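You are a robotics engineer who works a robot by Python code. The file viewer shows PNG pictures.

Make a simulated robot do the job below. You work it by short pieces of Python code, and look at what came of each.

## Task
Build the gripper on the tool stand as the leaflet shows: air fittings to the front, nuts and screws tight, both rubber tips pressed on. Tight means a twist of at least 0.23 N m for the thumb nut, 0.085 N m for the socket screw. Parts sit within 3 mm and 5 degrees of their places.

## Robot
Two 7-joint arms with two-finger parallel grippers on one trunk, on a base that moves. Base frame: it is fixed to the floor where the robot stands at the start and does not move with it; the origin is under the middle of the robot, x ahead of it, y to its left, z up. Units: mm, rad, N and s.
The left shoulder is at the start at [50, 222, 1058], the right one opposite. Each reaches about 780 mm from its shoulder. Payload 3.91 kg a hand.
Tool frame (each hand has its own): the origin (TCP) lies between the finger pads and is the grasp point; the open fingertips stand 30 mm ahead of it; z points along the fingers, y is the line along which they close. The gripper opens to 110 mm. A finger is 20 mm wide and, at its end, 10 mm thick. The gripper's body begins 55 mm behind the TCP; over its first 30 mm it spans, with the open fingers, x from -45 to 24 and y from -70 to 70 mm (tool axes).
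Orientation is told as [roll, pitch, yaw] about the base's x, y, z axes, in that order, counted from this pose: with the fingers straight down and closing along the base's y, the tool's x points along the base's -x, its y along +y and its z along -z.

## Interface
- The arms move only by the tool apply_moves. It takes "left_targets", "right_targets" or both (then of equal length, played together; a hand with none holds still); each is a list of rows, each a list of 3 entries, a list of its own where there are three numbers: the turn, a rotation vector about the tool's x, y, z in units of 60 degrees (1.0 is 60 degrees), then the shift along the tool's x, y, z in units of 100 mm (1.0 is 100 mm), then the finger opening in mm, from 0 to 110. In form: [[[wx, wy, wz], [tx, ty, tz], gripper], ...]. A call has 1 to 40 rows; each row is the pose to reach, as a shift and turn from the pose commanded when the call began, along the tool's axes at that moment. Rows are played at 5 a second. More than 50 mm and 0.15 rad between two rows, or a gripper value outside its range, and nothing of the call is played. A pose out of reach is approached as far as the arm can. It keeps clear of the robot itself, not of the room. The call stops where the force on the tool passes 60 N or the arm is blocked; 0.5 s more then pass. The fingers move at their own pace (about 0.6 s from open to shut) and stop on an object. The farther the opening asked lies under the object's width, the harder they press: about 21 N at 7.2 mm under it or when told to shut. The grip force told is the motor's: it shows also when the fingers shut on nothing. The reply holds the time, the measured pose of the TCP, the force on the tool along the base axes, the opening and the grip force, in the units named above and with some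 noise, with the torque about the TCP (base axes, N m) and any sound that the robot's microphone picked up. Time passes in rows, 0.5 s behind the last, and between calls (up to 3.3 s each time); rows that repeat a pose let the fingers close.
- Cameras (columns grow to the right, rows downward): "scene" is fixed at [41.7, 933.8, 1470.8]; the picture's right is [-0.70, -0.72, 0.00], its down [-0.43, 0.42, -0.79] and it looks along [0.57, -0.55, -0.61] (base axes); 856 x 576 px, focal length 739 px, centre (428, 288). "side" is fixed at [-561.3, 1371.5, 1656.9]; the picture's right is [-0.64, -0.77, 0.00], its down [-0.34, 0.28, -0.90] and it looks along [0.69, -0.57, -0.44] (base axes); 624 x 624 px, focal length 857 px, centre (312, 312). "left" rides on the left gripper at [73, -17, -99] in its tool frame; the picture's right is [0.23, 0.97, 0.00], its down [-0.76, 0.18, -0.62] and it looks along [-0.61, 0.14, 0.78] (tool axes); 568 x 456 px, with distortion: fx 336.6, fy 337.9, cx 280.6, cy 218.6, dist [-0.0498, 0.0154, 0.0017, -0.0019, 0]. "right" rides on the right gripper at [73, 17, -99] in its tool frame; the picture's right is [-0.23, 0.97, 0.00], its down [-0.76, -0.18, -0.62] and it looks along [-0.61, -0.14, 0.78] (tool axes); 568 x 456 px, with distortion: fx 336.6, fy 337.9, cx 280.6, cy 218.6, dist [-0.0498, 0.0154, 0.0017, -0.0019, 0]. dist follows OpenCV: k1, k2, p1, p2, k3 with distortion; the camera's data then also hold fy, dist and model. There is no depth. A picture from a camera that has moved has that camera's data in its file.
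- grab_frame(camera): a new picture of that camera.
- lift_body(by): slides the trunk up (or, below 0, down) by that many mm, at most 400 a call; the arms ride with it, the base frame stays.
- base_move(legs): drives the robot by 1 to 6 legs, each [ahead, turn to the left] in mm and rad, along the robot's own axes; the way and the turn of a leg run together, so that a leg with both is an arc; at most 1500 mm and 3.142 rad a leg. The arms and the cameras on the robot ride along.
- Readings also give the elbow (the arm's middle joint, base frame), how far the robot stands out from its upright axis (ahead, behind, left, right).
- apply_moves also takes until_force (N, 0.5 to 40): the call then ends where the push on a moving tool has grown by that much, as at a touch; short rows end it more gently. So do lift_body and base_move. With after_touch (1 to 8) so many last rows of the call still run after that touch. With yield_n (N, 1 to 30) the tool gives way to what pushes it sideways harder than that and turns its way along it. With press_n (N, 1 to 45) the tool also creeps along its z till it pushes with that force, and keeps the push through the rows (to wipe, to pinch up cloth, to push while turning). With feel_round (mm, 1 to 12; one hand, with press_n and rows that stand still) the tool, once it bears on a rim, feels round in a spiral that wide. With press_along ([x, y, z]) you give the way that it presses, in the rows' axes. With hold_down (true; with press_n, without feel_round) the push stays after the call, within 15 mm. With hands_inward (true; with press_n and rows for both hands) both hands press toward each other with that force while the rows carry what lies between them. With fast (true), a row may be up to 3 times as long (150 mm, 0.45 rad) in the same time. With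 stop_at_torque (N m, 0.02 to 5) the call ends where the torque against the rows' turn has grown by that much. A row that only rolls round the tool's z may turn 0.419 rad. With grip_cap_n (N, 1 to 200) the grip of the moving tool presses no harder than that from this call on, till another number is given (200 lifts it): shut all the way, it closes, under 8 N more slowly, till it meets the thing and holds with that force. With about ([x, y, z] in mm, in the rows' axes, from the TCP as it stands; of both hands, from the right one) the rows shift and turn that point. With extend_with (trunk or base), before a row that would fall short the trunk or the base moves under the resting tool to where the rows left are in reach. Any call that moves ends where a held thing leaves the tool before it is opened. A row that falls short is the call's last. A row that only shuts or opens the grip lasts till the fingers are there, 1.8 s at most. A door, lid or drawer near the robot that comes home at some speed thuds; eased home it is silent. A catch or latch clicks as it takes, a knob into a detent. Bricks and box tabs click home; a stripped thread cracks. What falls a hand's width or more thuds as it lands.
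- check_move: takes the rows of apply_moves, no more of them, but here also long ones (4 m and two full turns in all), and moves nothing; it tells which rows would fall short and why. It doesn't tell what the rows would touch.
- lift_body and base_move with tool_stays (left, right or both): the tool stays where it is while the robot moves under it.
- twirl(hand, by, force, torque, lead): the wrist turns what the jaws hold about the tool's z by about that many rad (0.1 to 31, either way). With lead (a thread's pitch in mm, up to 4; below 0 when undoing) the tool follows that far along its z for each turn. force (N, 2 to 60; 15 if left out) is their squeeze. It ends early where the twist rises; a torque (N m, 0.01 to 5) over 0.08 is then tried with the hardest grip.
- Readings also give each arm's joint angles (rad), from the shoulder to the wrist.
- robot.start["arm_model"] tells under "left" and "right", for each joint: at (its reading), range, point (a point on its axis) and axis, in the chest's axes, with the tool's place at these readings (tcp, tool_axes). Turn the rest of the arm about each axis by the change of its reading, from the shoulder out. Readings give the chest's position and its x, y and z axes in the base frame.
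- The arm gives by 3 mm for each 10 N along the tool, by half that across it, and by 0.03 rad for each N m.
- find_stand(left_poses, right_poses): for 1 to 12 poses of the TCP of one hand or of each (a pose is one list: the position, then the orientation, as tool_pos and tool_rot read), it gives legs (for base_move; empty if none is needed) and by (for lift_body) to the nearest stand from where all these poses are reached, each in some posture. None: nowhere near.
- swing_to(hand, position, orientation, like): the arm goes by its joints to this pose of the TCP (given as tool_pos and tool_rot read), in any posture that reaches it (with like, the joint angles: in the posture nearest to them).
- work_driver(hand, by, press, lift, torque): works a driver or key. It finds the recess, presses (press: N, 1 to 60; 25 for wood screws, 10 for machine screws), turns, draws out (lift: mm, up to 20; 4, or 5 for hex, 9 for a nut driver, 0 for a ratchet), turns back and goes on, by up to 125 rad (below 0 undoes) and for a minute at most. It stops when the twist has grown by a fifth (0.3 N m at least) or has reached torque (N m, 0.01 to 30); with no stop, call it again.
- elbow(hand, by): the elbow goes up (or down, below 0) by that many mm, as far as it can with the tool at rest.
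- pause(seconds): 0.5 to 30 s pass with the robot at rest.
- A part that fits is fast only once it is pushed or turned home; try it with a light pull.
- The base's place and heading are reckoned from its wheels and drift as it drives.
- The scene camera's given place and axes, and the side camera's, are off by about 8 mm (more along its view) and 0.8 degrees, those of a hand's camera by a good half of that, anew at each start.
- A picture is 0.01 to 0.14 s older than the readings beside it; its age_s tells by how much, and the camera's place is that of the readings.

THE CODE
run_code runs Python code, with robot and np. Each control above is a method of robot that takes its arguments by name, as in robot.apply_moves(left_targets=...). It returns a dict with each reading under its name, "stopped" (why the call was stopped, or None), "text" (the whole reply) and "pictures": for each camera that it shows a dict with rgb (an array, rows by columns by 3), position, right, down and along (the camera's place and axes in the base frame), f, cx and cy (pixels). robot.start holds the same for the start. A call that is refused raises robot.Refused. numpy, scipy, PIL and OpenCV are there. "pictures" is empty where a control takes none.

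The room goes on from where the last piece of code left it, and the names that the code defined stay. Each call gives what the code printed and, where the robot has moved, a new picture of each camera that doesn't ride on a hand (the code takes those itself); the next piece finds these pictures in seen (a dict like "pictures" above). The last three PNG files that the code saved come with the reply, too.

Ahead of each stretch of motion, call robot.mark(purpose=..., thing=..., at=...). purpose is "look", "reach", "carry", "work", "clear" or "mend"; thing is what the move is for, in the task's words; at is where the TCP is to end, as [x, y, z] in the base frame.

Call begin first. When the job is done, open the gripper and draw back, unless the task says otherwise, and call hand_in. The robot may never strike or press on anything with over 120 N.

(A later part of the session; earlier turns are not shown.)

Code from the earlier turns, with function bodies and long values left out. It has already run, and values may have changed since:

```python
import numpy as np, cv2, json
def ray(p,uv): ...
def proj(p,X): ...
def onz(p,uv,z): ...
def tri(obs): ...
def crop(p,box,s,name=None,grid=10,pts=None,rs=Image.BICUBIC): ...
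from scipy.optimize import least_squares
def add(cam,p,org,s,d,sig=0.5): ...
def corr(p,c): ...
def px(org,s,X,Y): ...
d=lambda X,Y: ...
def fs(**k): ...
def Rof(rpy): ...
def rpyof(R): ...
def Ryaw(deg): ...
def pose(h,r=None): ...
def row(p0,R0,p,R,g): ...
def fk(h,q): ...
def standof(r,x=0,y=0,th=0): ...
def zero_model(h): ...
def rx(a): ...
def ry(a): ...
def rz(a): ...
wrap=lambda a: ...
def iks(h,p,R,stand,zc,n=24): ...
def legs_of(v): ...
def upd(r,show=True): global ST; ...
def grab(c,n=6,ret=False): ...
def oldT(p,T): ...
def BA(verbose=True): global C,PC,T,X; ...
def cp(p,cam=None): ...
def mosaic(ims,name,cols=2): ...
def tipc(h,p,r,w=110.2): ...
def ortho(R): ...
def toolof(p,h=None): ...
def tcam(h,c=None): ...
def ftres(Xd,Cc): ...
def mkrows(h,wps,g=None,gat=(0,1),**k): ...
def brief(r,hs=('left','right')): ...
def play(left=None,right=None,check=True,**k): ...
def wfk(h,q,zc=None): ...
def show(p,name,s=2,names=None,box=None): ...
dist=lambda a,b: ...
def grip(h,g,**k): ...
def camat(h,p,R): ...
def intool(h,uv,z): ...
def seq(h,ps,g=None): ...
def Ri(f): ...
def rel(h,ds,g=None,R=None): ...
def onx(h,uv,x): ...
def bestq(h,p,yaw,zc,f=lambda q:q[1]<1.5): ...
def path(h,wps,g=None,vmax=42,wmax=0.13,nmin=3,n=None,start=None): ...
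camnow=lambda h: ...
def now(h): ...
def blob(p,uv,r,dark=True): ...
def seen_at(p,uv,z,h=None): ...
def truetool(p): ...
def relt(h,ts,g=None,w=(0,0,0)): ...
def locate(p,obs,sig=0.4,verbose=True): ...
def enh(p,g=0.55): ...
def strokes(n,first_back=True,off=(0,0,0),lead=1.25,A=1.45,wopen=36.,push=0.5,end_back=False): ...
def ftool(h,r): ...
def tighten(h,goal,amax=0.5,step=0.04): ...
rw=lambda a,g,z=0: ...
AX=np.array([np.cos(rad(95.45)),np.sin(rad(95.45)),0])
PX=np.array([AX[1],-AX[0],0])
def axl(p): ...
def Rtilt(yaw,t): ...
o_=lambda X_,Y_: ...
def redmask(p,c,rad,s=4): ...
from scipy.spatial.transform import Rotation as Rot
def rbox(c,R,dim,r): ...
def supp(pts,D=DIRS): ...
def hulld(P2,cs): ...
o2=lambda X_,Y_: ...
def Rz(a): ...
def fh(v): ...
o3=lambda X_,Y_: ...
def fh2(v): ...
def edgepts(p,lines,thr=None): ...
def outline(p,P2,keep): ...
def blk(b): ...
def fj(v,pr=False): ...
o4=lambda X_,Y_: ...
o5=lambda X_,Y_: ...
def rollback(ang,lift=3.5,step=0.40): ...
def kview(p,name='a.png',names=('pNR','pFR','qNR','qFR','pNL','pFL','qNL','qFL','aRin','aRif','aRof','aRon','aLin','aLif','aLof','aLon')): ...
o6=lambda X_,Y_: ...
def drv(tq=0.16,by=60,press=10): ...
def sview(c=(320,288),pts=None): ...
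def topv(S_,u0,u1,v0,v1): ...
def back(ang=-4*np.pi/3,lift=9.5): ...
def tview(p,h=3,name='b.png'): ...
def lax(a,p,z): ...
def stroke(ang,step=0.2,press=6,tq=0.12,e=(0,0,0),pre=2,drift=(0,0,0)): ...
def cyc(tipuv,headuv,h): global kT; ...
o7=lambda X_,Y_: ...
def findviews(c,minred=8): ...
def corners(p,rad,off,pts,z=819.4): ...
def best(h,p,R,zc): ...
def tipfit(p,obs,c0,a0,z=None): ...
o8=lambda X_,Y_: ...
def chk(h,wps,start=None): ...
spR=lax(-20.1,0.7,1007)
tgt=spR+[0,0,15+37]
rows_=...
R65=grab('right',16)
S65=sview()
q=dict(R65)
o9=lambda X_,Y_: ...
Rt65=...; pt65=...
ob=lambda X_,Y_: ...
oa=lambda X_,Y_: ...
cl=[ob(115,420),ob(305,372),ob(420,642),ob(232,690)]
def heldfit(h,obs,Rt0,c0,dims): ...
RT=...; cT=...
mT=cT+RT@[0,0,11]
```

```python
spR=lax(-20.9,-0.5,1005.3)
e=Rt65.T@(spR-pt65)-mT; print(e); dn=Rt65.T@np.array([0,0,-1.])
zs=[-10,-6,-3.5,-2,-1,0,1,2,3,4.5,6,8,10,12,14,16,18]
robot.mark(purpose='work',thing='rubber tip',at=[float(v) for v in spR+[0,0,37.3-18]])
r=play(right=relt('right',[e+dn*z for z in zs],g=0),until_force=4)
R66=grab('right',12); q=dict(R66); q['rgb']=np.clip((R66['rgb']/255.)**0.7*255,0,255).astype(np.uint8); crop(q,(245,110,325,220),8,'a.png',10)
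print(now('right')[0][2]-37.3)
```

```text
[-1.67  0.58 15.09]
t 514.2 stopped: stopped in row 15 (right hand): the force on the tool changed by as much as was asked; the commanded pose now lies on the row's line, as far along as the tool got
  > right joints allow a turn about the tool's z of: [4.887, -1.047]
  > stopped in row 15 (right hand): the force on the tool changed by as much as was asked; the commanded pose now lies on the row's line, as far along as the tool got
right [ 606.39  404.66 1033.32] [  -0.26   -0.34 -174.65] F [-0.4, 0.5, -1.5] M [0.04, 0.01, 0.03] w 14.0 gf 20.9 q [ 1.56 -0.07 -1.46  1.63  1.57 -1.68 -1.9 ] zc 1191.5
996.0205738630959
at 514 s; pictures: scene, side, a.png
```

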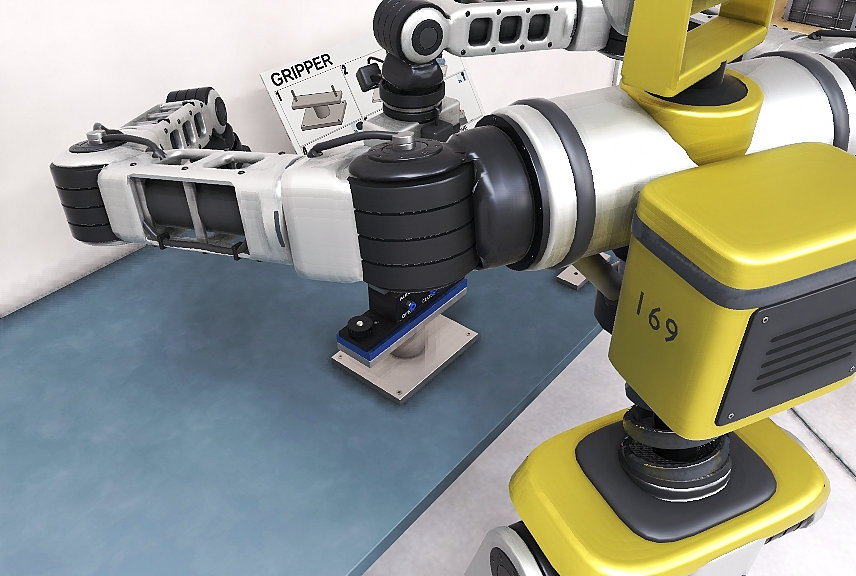

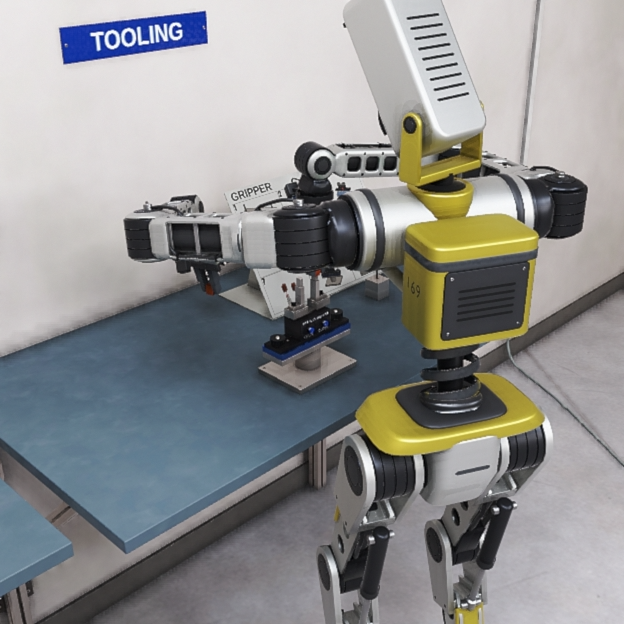

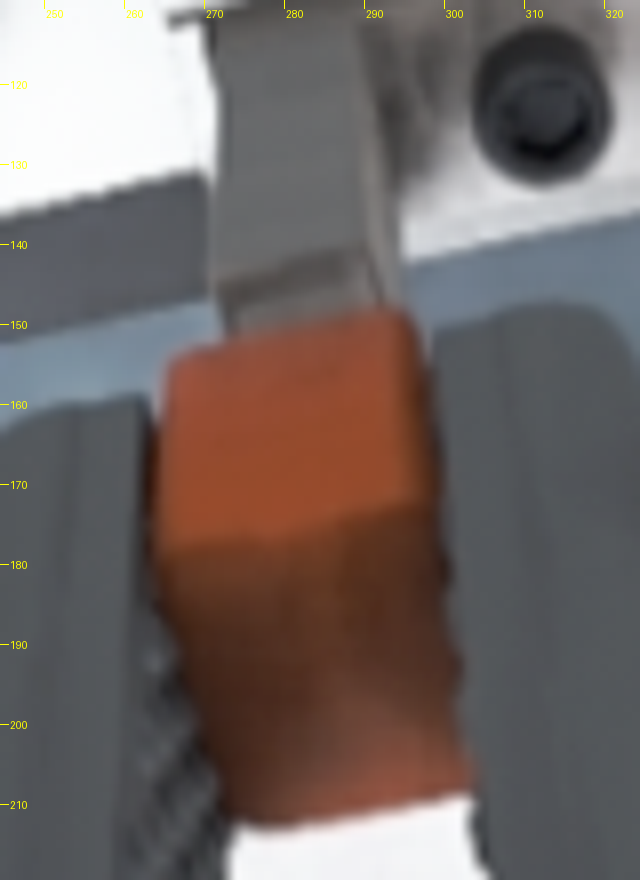

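```python
dn=now('right')[1].T@np.array([0,0,-1.])
r=play(right=relt('right',[dn*z for z in np.arange(1.5,18.1,1.5)],g=0),until_force=28)
print([l for l in r['text'].split('\n') if 'sound' in l or 'click' in l])
R67=grab('right',12); q=dict(R67); q['rgb']=np.clip((R67['rgb']/255.)**0.7*255,0,255).astype(np.uint8); crop(q,(245,110,325,220),8,'a.png',10)
print(now('right')[0][2]-37.3); S67=sview()
```

```text
t 516.9 stopped: None
  > right joints allow a turn about the tool's z of: [4.887, -1.047]
  > heard: snap
right [ 605.28  404.28 1021.96] [  -0.44    0.01 -174.73] F [-2.2, 1.5, 12.5] M [0.01, 0.05, 0.02] w 14.0 gf 20.8 q [ 1.54 -0.07 -1.48  1.63  1.55 -1.66 -1.9 ] zc 1191.1
[]
984.6649275838994
at 517 s; pictures: scene, side, a.png, c.png
```

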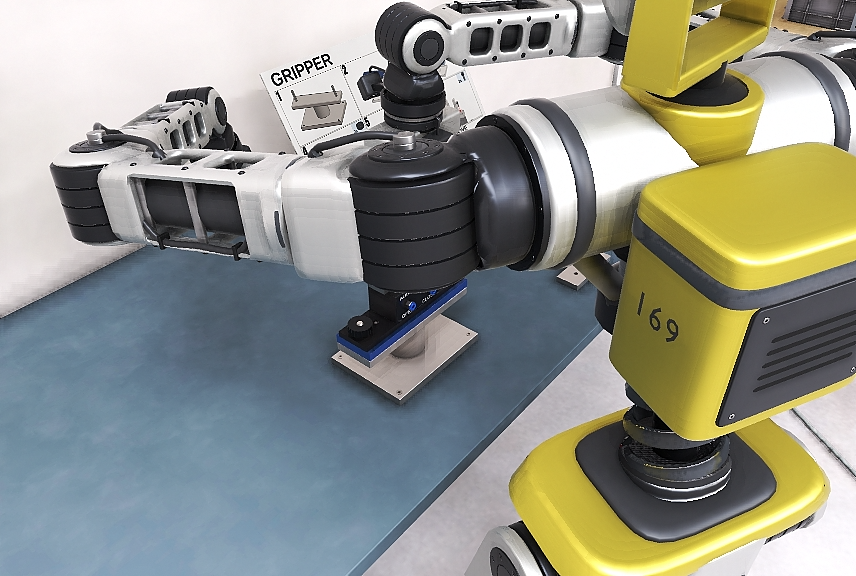

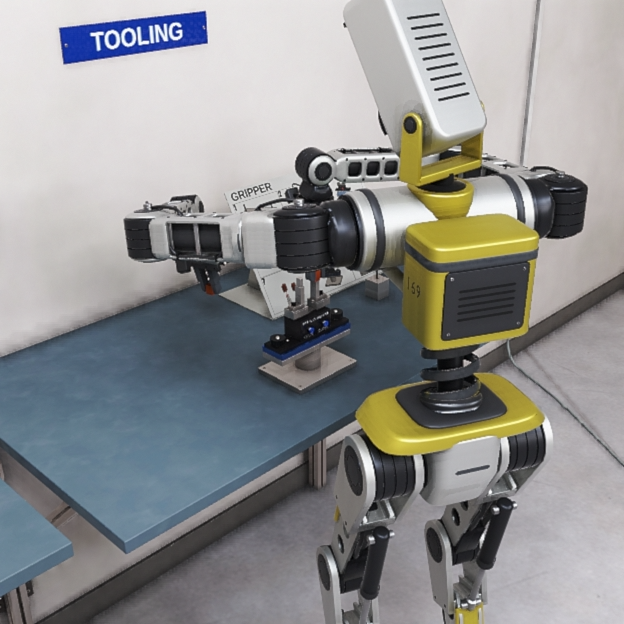

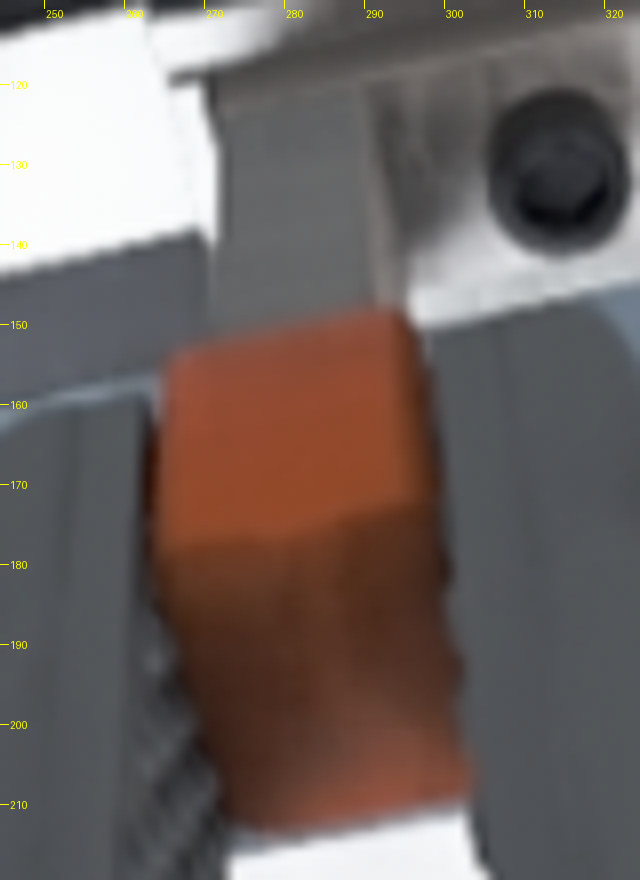

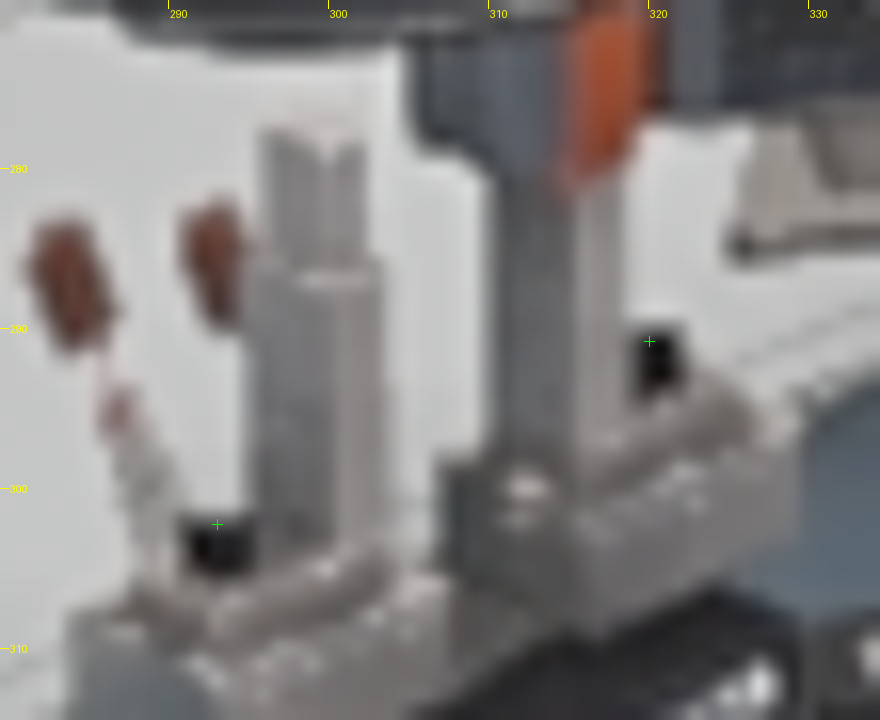

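```python
robot.mark(purpose='clear',thing='rubber tip',at=[605.3,404.3,1023])
r=play(right=relt('right',[-dn*z for z in(3,6,7.8,7.8)],g=0))
ol=lambda X_,Y_:px((250,120),8,X_-720,Y_)
RL=now('left')[1]; dL=RL.T@np.array([0,0,-1.]); dL[1]=0; dL/=np.linalg.norm(dL); Rt0=np.c_[np.cross([0,1,0],dL),[0,1,0],dL]; print(Rt0.round(3))
c0=np.array([0,0,23.])+dL*5
cL,RLb=heldfit('left',[((1,-1,1),ol(928,143)),((1,1,1),ol(1277,213)),((1,-1,-1),ol(905,468)),((1,1,-1),ol(1262,550)),((-1,-1,-1),ol(882,641)),((-1,1,-1),ol(1200,697))],Rt0,c0,np.array([14,18.2,22.]))
mL=cL+RLb@[0,0,11]; print(c0,mL)
```

```text
t 517.8 stopped: None
  > right joints allow a turn about the tool's z of: [4.887, -1.047]
right [ 605.5   404.33 1023.06] [  -0.29   -0.19 -174.65] F [0.7, 3.5, -3.2] M [0.1, -0.04, -0.01] w 14.0 gf 20.7 q [ 1.54 -0.07 -1.47  1.63  1.55 -1.67 -1.9 ] zc 1190.9
[[ 0.94  0.    0.34]
 [ 0.    1.    0.  ]
 [-0.34  0.    0.94]]
held [ 0.81  0.83 28.28] -0.38 [ 2.3  0.1  0.3  0.5  0.3  0.5  1.2 -0.5 -3.2 -0.8 -1.1  0.3]
[ 1.72  0.   27.69] [ 4.52  0.83 38.63]
at 518 s; pictures: scene, side
```

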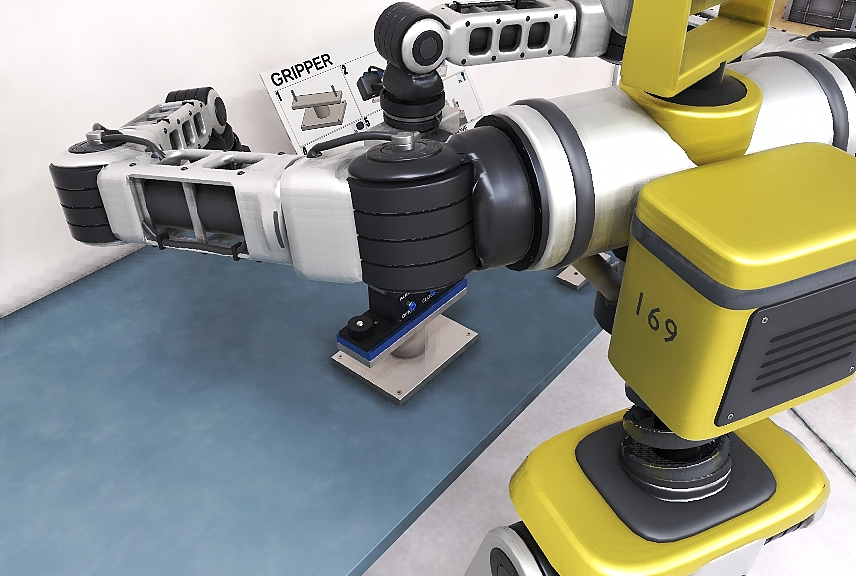

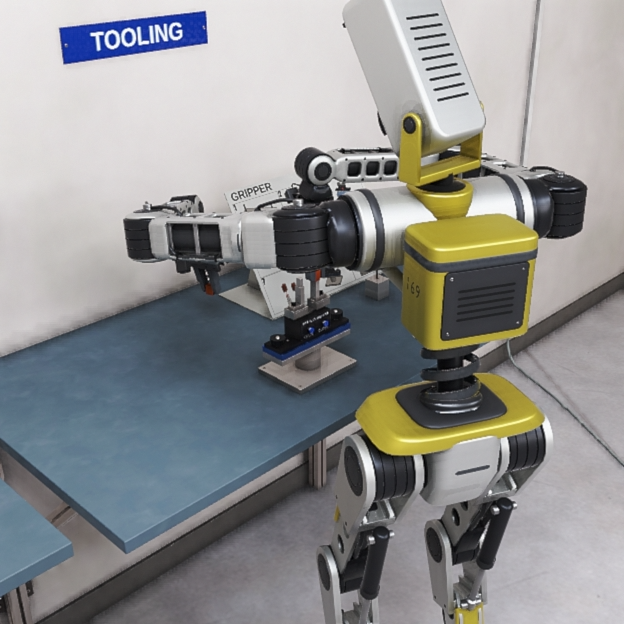

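```python
spL=lax(20.4,-0.6,1005.3); RpL=Rtilt(-84.55,20); tL=spL+[0,0,15]-RpL@mL; print(tL)
p0,R0=now('right'); p1=p0+[0,0,22]
_,ps=path('right',[(p0+[0,-3,52],R0),((590,330,1082),178),((520,140,1070),158)],vmax=40,start=(p1,R0))
Rr=relt('right',[(0,0,0)],g=24)+[row(p0,R0,p0+[0,0,7],R0,24),row(p0,R0,p1,R0,24)]+[row(p0,R0,p,R,min(24+6*max(0,i-1),60)) for i,(p,R) in enumerate(ps)]
Lr=[[[0,0,0],[0,0,0],0.]]*5+mkrows('left',[((835,490,985),Rtilt(-70,20)),((700,480,1066),Rtilt(-79,20)),(tL+[12,3,7],RpL),(tL,RpL)],g=0,vmax=36)
print(len(Rr),len(Lr))
robot.mark(purpose='carry',thing='rubber tip',at=[float(v) for v in tL])
r=play(left=Lr,right=Rr)
L44=grab('left',16); S68=sview(); crop(L44,(180,30,400,230),5,'a.png',20)
```

```text
[ 600.8   453.94 1058.15]
14 19
t 522.7 stopped: None
  > left joints allow a turn about the tool's z of: [3.142, -2.793]
  > right joints allow a turn about the tool's z of: [4.887, -1.222]
left [ 602.61  453.87 1057.47] [ -0.14 -20.16 -84.62] F [-0.7, -0.4, -0.2] M [0.03, 0.0, 0.02] w 18.0 gf 21.2 q [ 1.63  1.13 -1.43  2.46  1.66 -1.33  0.23] zc 1191.4
right [ 520.    138.79 1070.78] [  0.1    0.21 158.11] F [-0.8, 0.7, -0.8] M [0.01, 0.0, -0.02] w 59.8 gf 0.0 q [ 1.64  0.89 -1.39  2.19  1.75 -1.74 -1.81] zc 1191.4
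at 523 s; pictures: scene, side, c.png, a.png
```

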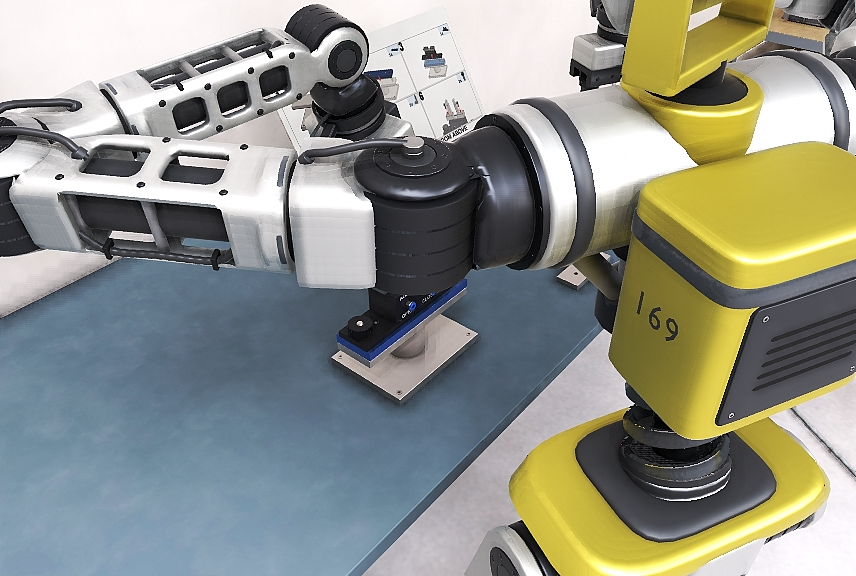

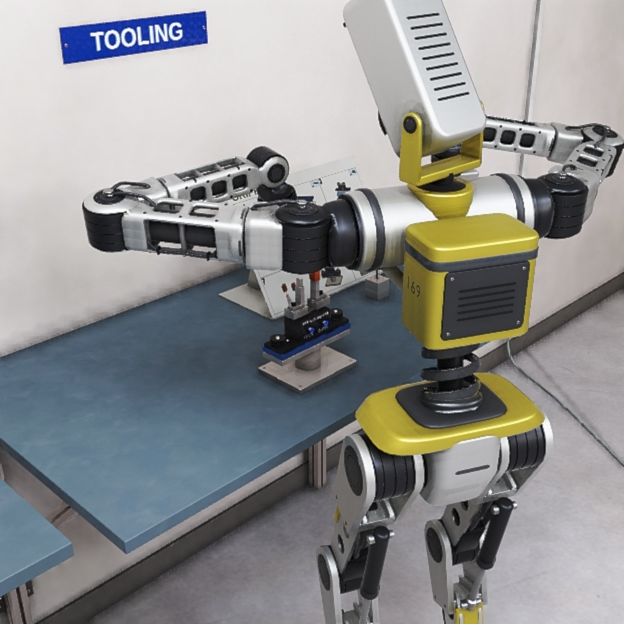

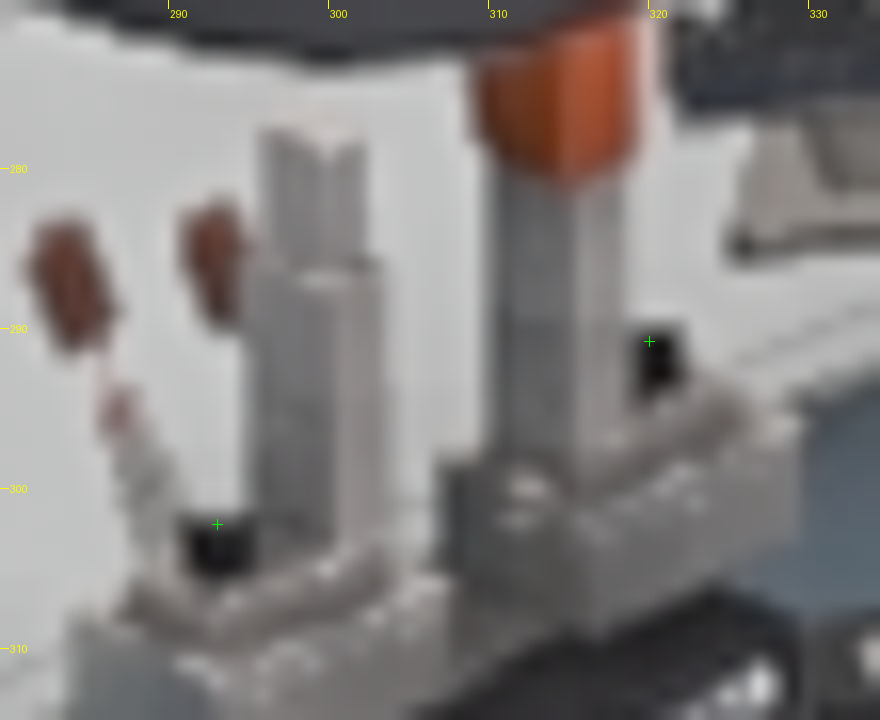

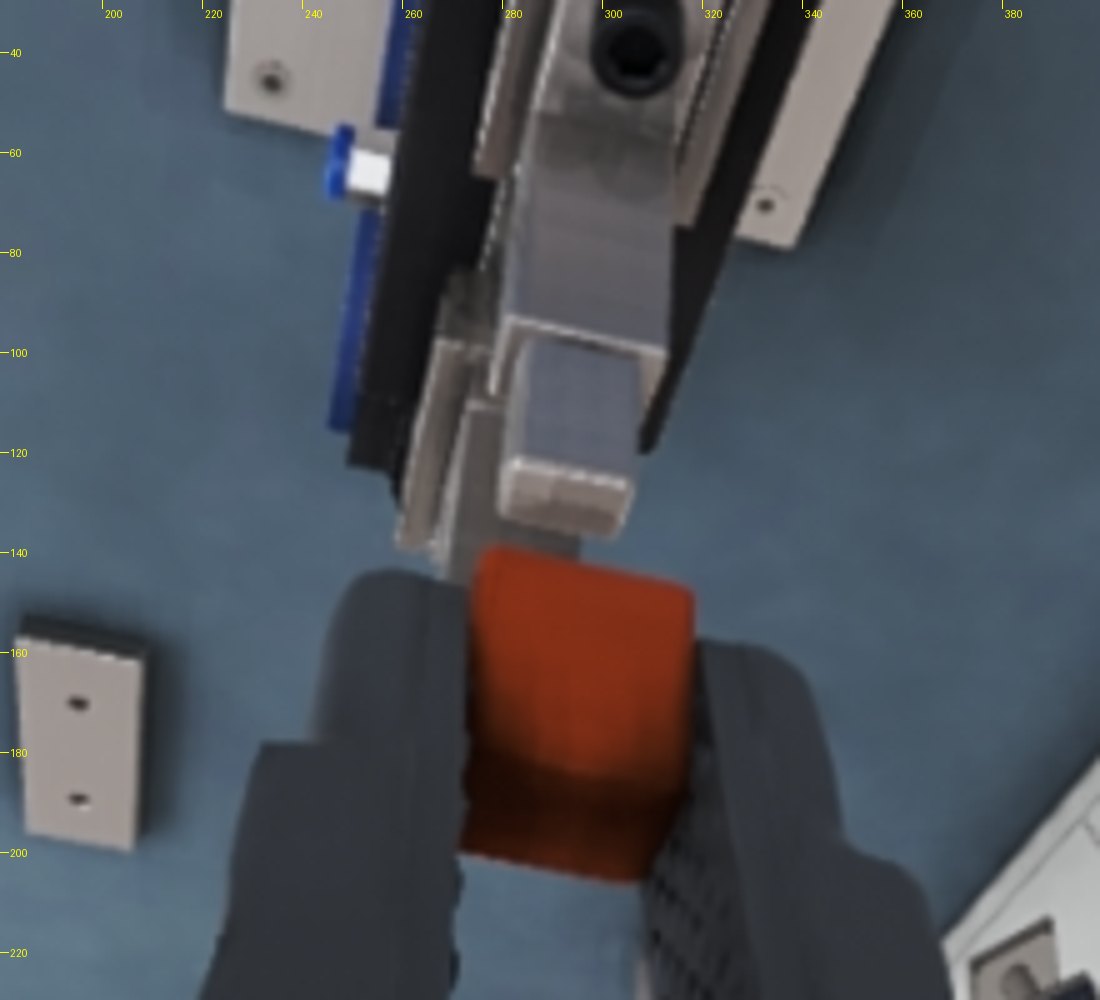

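```python
oc=lambda X_,Y_:px((180,30),5,X_,Y_)
pt44,Rt44=locate(L44,[('qNR',oc(272,82)),('pNR',oc(224,110)),('qFR',oc(765,205)),('pFR',oc(796,249)),('aLin',oc(474,174)),('aLif',oc(694,226)),('aRon',oc(396,547)),('aRin',oc(440,339))])
print(pt44,np.degrees(rpyof(Rt44)))
q=dict(L44); q['rgb']=np.clip((L44['rgb']/255.)**0.7*255,0,255).astype(np.uint8)
box=[spL+AX3*a+PX3*b for AX3,PX3 in [(np.r_[AX[:2],0],np.r_[PX[:2],0])] for a,b in((4,6),(4,-6),(-4,-6),(-4,6))]
crop(q,(262,85,332,215),8,'a.png',10,pts=proj(cp(L44),box))
```

```text
resid [-0.1 -0.2  0.2 -0.   0.1 -0.3 -0.9  0.2  0.3 -0.1  0.1  0.1 -0.4  0.4
  0.2 -0.2] corr [ 0.47  0.24 -0.21] [ 0.81 -2.45 -0.02]
[ 603.09  453.99 1057.26] [ -0.13 -20.08 -84.76]
at 523 s; pictures: a.png
```

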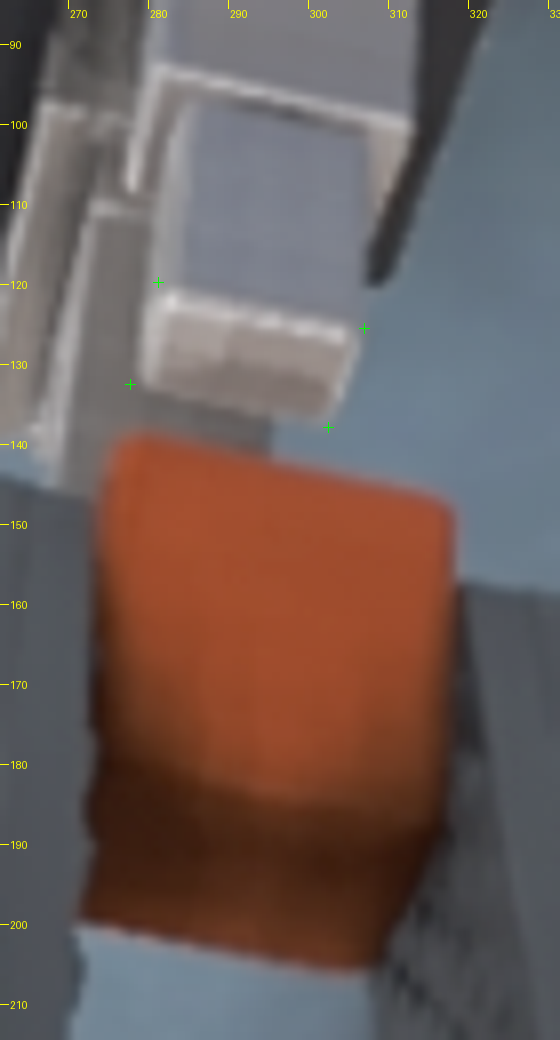

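```python
od=lambda X_,Y_:px((262,85),8,X_,Y_)
Eo=np.array([od(*u_) for u_ in[(150,430),(250,452),(350,476),(430,496),(458,530),(458,600),(450,780),(430,860),(390,950),(340,972),(200,945),(90,923),(99,490),(112,450)]])
def fo(v):
    R=Rot.from_rotvec([0,v[3],0]).as_matrix()@Rt0; P=rbox(v[:3],R,np.array([14,18.2,22.])*v[4],1.3)
    return np.r_[hulld(proj(tcam('left'),P),Eo)/0.5,((v[:3]+R@[0,0,11])@dL-37.9)/0.6,v[3]/0.012,(v[4]-1)/0.03]
s_=least_squares(fo,np.r_[cL,0,1.]); v=s_.x; print(v.round(2),(s_.fun[:-3]*.5).round(1))
mL2=v[:3]+Rot.from_rotvec([0,v[3],0]).as_matrix()@Rt0@[0,0,11]; print(mL2,mL,axl(pt44+Rt44@mL2))
spL=lax(20.3,-0.4,1005.3); e=Rt44.T@(spL-pt44)-mL2; dn=Rt44.T@np.array([0,0,-1.]); print(e,Rt44@e)
zs=[-10,-6,-3.5,-2,-1,0,1,2,3,4.5,6,8,10,12,14,16,18]
print(robot.check_move(left_targets=relt('left',[e+dn*z for z in zs+[24,28]],g=0))['text'][:300])
```

```text
[ 0.78  0.51 28.2  -0.    1.03] [ 0.1  0.1 -0.1 -0.4  0.   0.3 -0.1 -0.2  0.5 -0.  -0.  -0.1  0.3  0.1]
[ 4.54  0.51 38.54] [ 4.52  0.83 38.63] [  20.23    1.23 1019.5 ]
[ 4.93 -1.6  13.32] [ -1.63  -0.09 -14.2 ]
every row is in reach
at 523 s; pictures: scene, side
```

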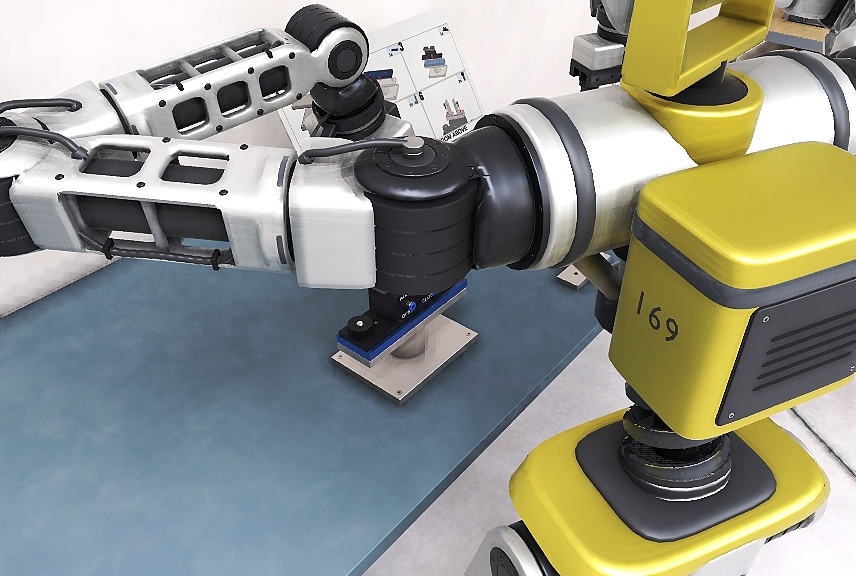

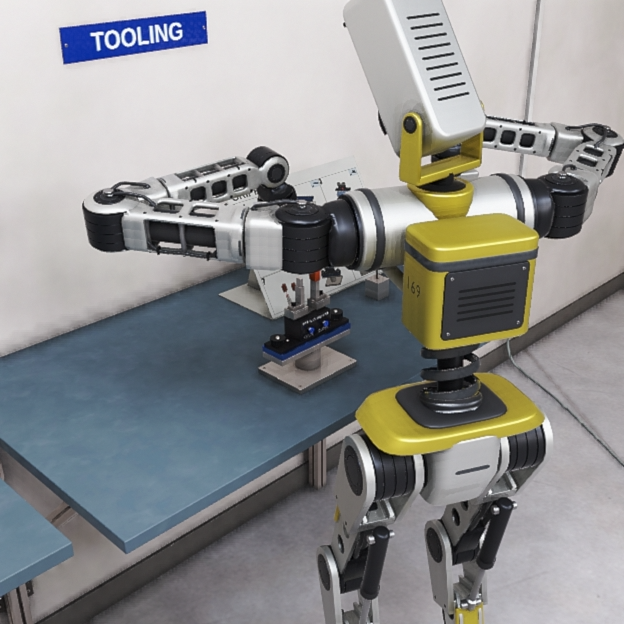

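```python
robot.mark(purpose='work',thing='rubber tip',at=[float(x) for x in spL+[0,0,-20]-Rt44@mL2])
r=play(left=relt('left',[e+dn*z for z in zs],g=0),until_force=4)
L45=grab('left',12); q=dict(L45); q['rgb']=np.clip((L45['rgb']/255.)**0.7*255,0,255).astype(np.uint8); crop(q,(255,95,335,215),8,'a.png',10)
p_,R_=now('left'); print(axl(p_+R_@mL2)); S69=sview()
```

```text
t 525.5 stopped: stopped in row 11 (left hand): the force on the tool changed by as much as was asked; the commanded pose now lies on the row's line, as far along as the tool got
  > left joints allow a turn about the tool's z of: [3.142, -2.618]
  > stopped in row 11 (left hand): the force on the tool changed by as much as was asked; the commanded pose now lies on the row's line, as far along as the tool got
left [ 600.48  454.6  1041.73] [ -0.07 -20.22 -84.62] F [0.0, 0.9, 2.5] M [0.0, -0.02, -0.01] w 18.0 gf 20.7 q [ 1.59  1.14 -1.45  2.48  1.6  -1.3   0.24] zc 1191.4
[  20.99   -1.25 1004.  ]
at 525 s; pictures: scene, side, a.png, c.png
```

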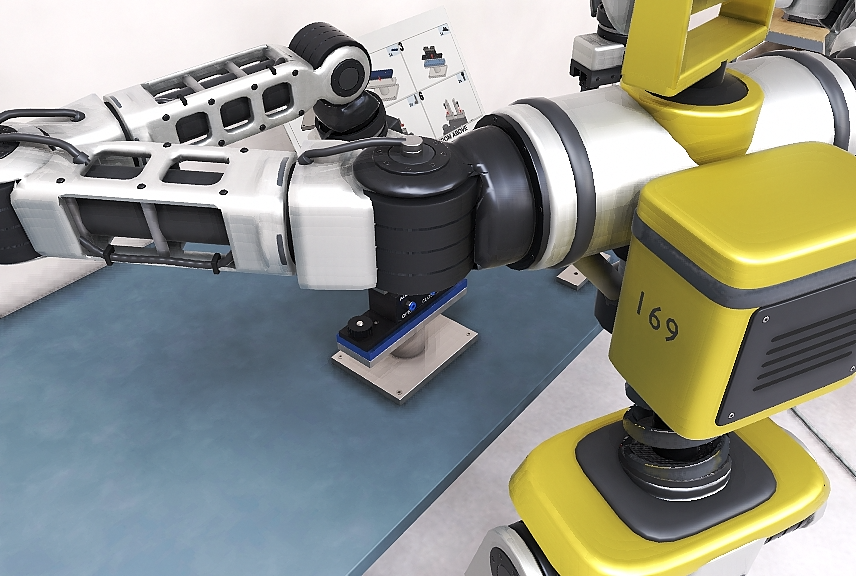

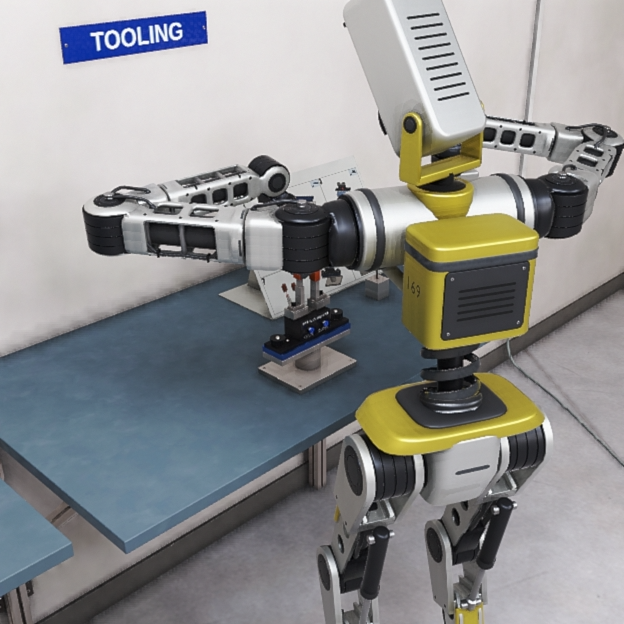

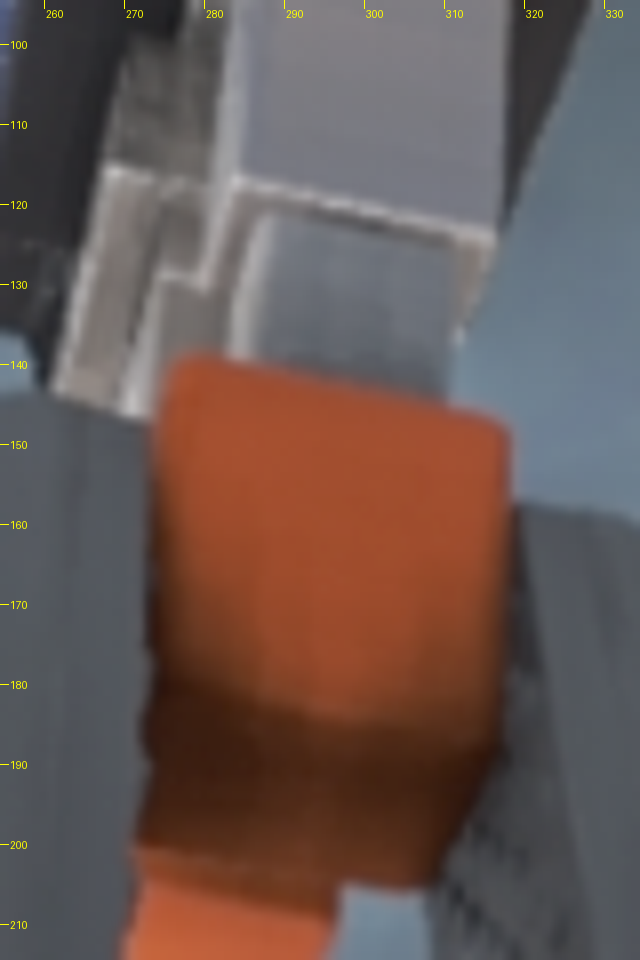

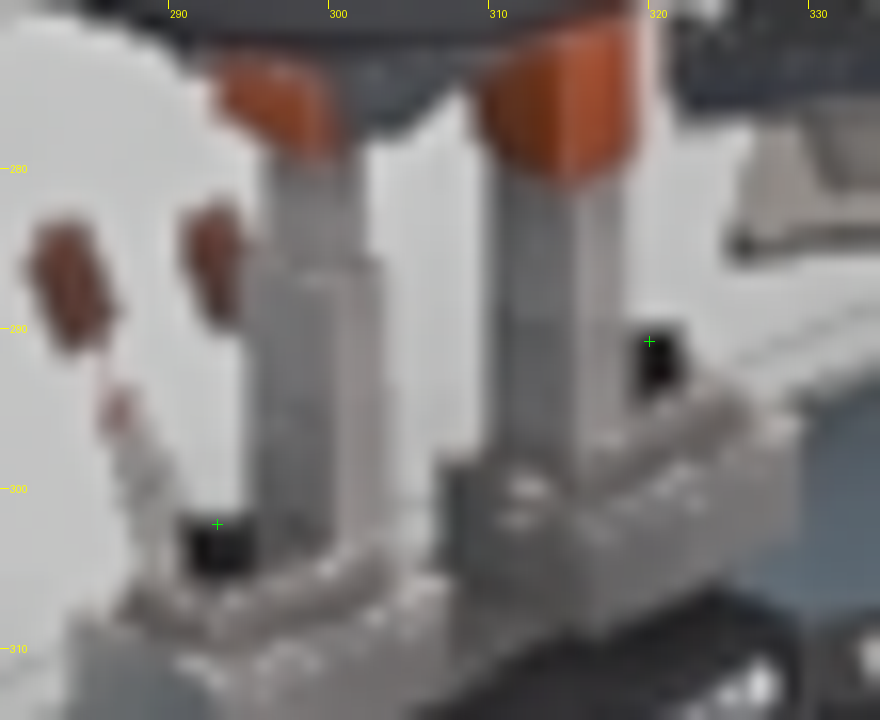

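```python
crop(L45,(180,30,400,230),5,'a.png',20)
S69=grab('side',30); crop(S69,(288,268,324,292),28,'b.png',2)
```

```text
at 525 s; pictures: a.png, b.png
```

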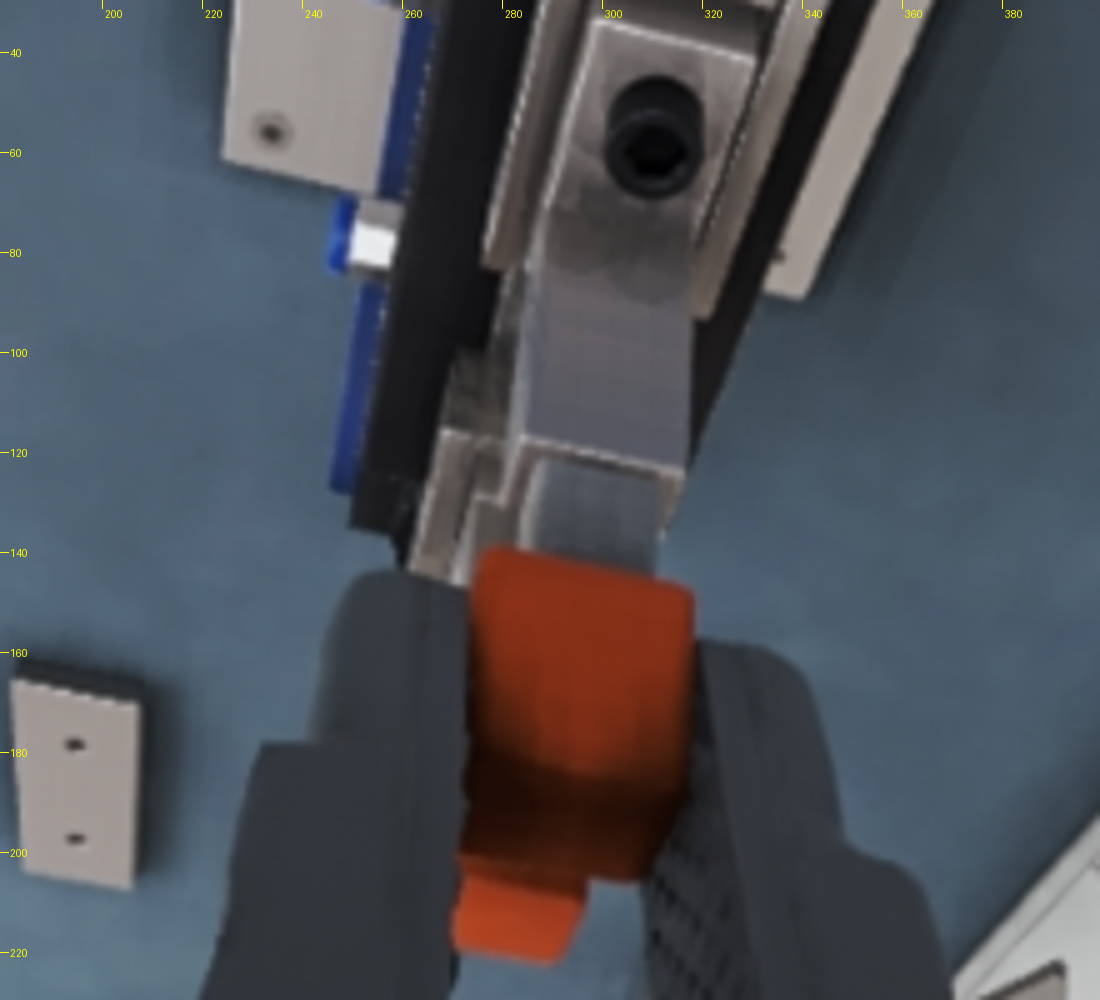

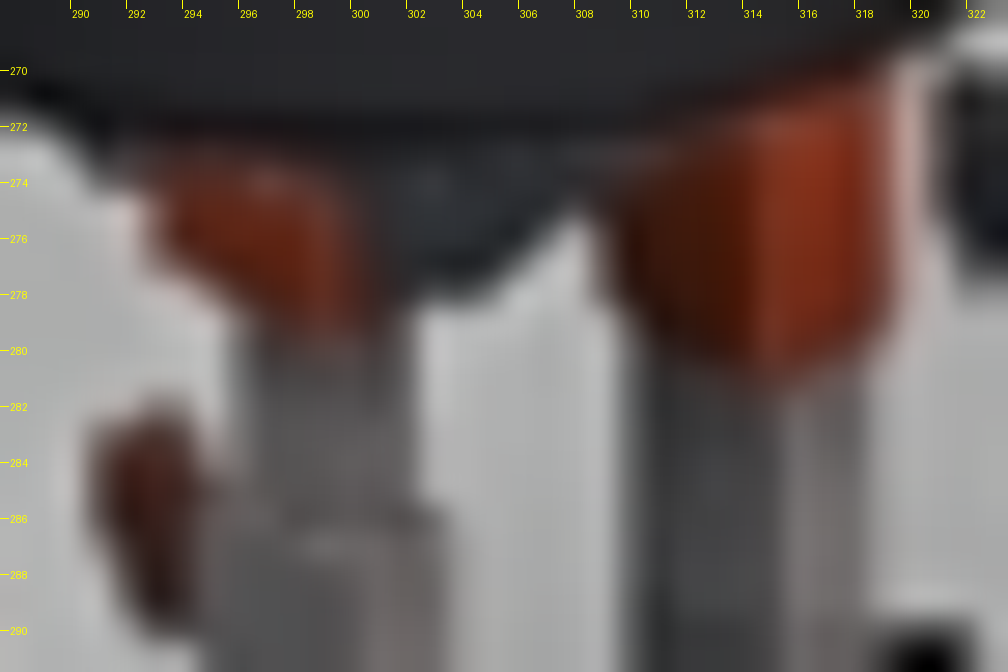

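```python
pt45,Rt45=locate(L45,[('qNR',oc(271,132)),('pNR',oc(221,159)),('pFR',oc(805,300)),('aLin',oc(481,264)),('aLif',oc(713,321)),('aRin',oc(443,428))])
print(pt45,np.degrees(rpyof(Rt45)),axl(pt45+Rt45@mL2))
oe=lambda X_,Y_:px((255,95),8,X_,Y_)
for z in(1004,1005.3,1006.5):
    print(z,[axl(onz(cp(L45),oe(*u_),z))[:2].round(1).tolist() for u_ in((168,346),(340,381),(514,417))])
for z in(987.3,): print('shoulder',[axl(onz(cp(L45),oe(*u_),z))[:2].round(1).tolist() for u_ in((228,172),(499,232))],'spigot base',[axl(onz(cp(L45),oe(*u_),z))[:2].round(1).tolist() for u_ in((262,203),(457,243))])
for z in(1008,1009.3): print('right tip top far edge',[axl(onz(cp(L45),oc(*u_),z))[:2].round(1).tolist() for u_ in((450,948),(562,968))])
print(np.ravel(proj(cp(S69),pt45+Rt45@mL2)),np.ravel(proj(cp(S69),spL)))
```

```text
resid [-0.3 -0.5  0.2 -0.1 -0.4  0.1  0.2  0.3 -0.4 -0.2  0.5  0.1] corr [ 0.08 -0.42  0.78] [ 2.06 -1.92 -0.43]
[ 600.84  453.73 1041.  ] [ -0.14 -20.13 -84.73] [  20.16   -1.03 1003.25]
1004 [[27.6, -10.8], [27.7, -1.6], [27.9, 7.9]]
1005.3 [[28.9, -10.9], [29.0, -1.8], [29.2, 7.5]]
1006.5 [[30.0, -11.0], [30.2, -2.1], [30.4, 7.2]]
shoulder [[25.1, -8.4], [25.2, 7.4]] spigot base [[23.5, -6.1], [23.8, 5.4]]
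right tip top far edge [[-30.2, -2.4], [-30.1, 10.4]]
right tip top far edge [[-28.1, -2.6], [-28.0, 10.0]]
[299.41 278.3 ] [299.11 277.23]
at 525 s; pictures: none, as the robot has not moved
```

```python
sh=Rt45.T@(lax(-2.4,1.0,0)-lax(0,0,0)); dn=Rt45.T@np.array([0,0,-1.])
robot.mark(purpose='mend',thing='rubber tip',at=[float(x) for x in pt45+Rt45@sh+[0,0,-10]])
r=play(left=relt('left',[dn*-2.5+sh*.3,dn*-2.5+sh,dn*-1.5+sh]+[sh+dn*z for z in(0,1,2,3.5,5,7,9,11,13,15,17)],g=0),until_force=4)
L46=grab('left',12); q=dict(L46); q['rgb']=np.clip((L46['rgb']/255.)**0.7*255,0,255).astype(np.uint8); crop(q,(255,95,335,215),8,'a.png',10)
p_,R_=now('left'); print(axl(p_+R_@mL2)); S70=sview()
```

```text
t 528.2 stopped: stopped in row 11 (left hand): the force on the tool changed by as much as was asked; the commanded pose now lies on the row's line, as far along as the tool got
  > left joints allow a turn about the tool's z of: [3.142, -2.618]
  > stopped in row 11 (left hand): the force on the tool changed by as much as was asked; the commanded pose now lies on the row's line, as far along as the tool got
left [ 601.51  451.95 1035.74] [ -0.14 -20.06 -84.67] F [-0.3, -0.3, -2.2] M [0.0, 0.01, 0.02] w 18.0 gf 21.2 q [ 1.57  1.13 -1.46  2.48  1.57 -1.29  0.24] zc 1191.4
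[ 18.36  -0.53 997.98]
at 528 s; pictures: scene, side, a.png, c.png
```

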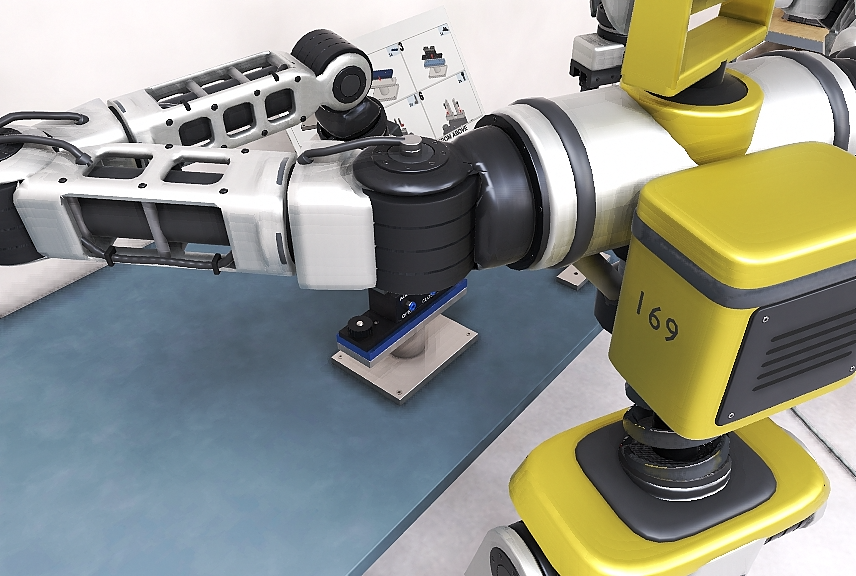

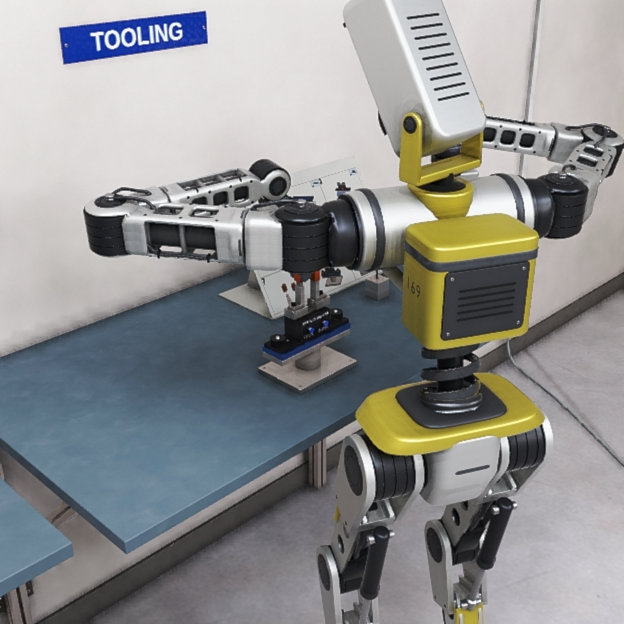

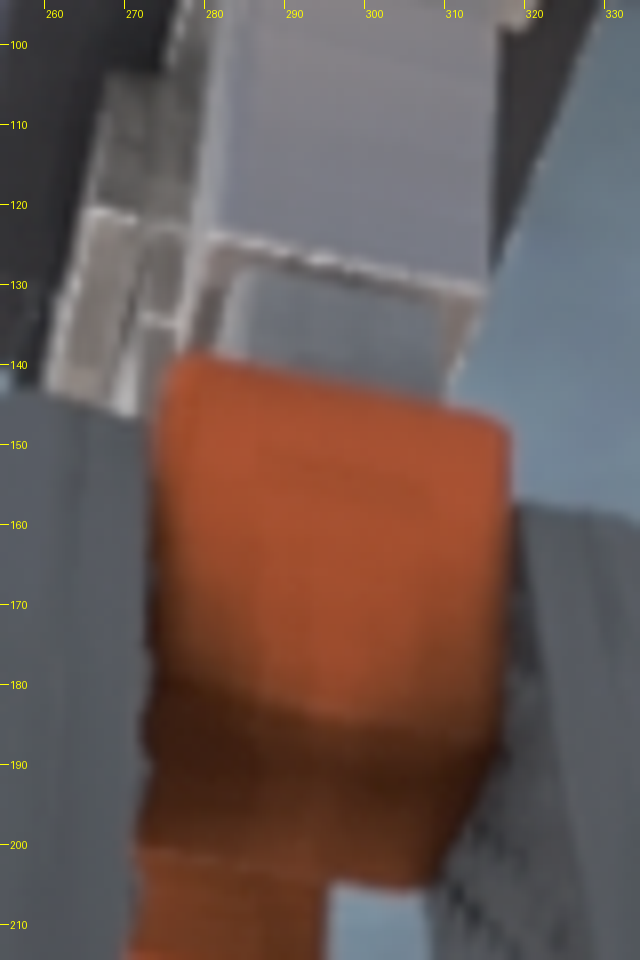

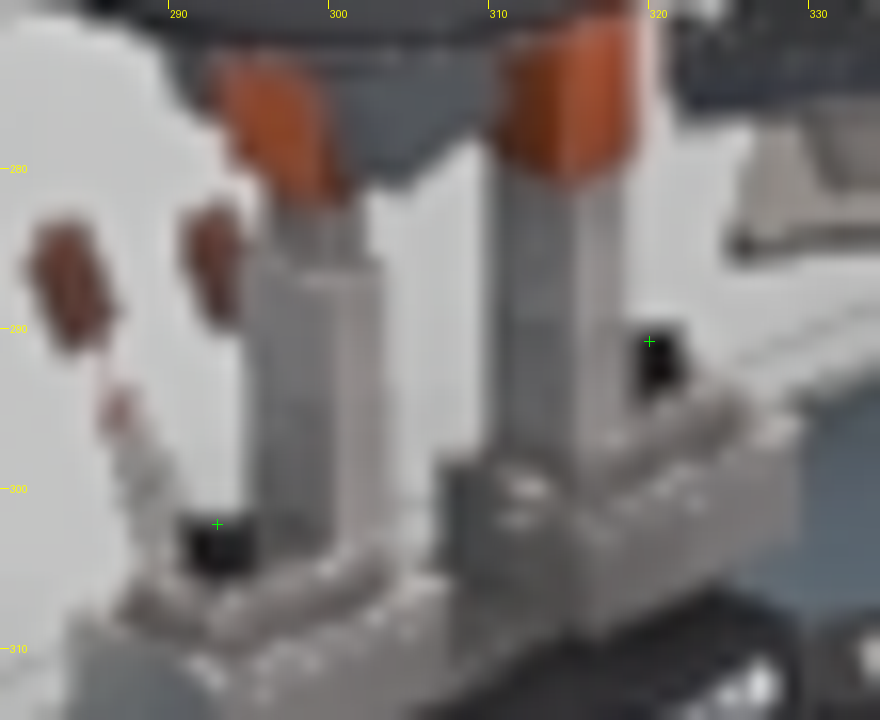

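```python
dn=now('left')[1].T@np.array([0,0,-1.])
robot.mark(purpose='work',thing='rubber tip',at=[601.5,452,1023])
r=play(left=relt('left',[dn*z for z in np.arange(1.5,19.6,1.5)],g=0),until_force=28)
L47=grab('left',12); q=dict(L47); q['rgb']=np.clip((L47['rgb']/255.)**0.7*255,0,255).astype(np.uint8); crop(q,(255,95,335,215),8,'a.png',10)
p_,R_=now('left'); print(axl(p_+R_@mL2)); S71=sview()
```

```text
t 531.1 stopped: None
  > left joints allow a turn about the tool's z of: [3.142, -2.618]
  > heard: snap
left [ 600.98  451.99 1024.23] [  0.22 -20.61 -84.92] F [-1.4, 3.3, 19.1] M [-0.01, 0.03, -0.01] w 18.0 gf 20.8 q [ 1.53  1.14 -1.48  2.48  1.52 -1.27  0.24] zc 1191.5
[ 18.09  -0.85 986.56]
at 531 s; pictures: scene, side, a.png, c.png
```

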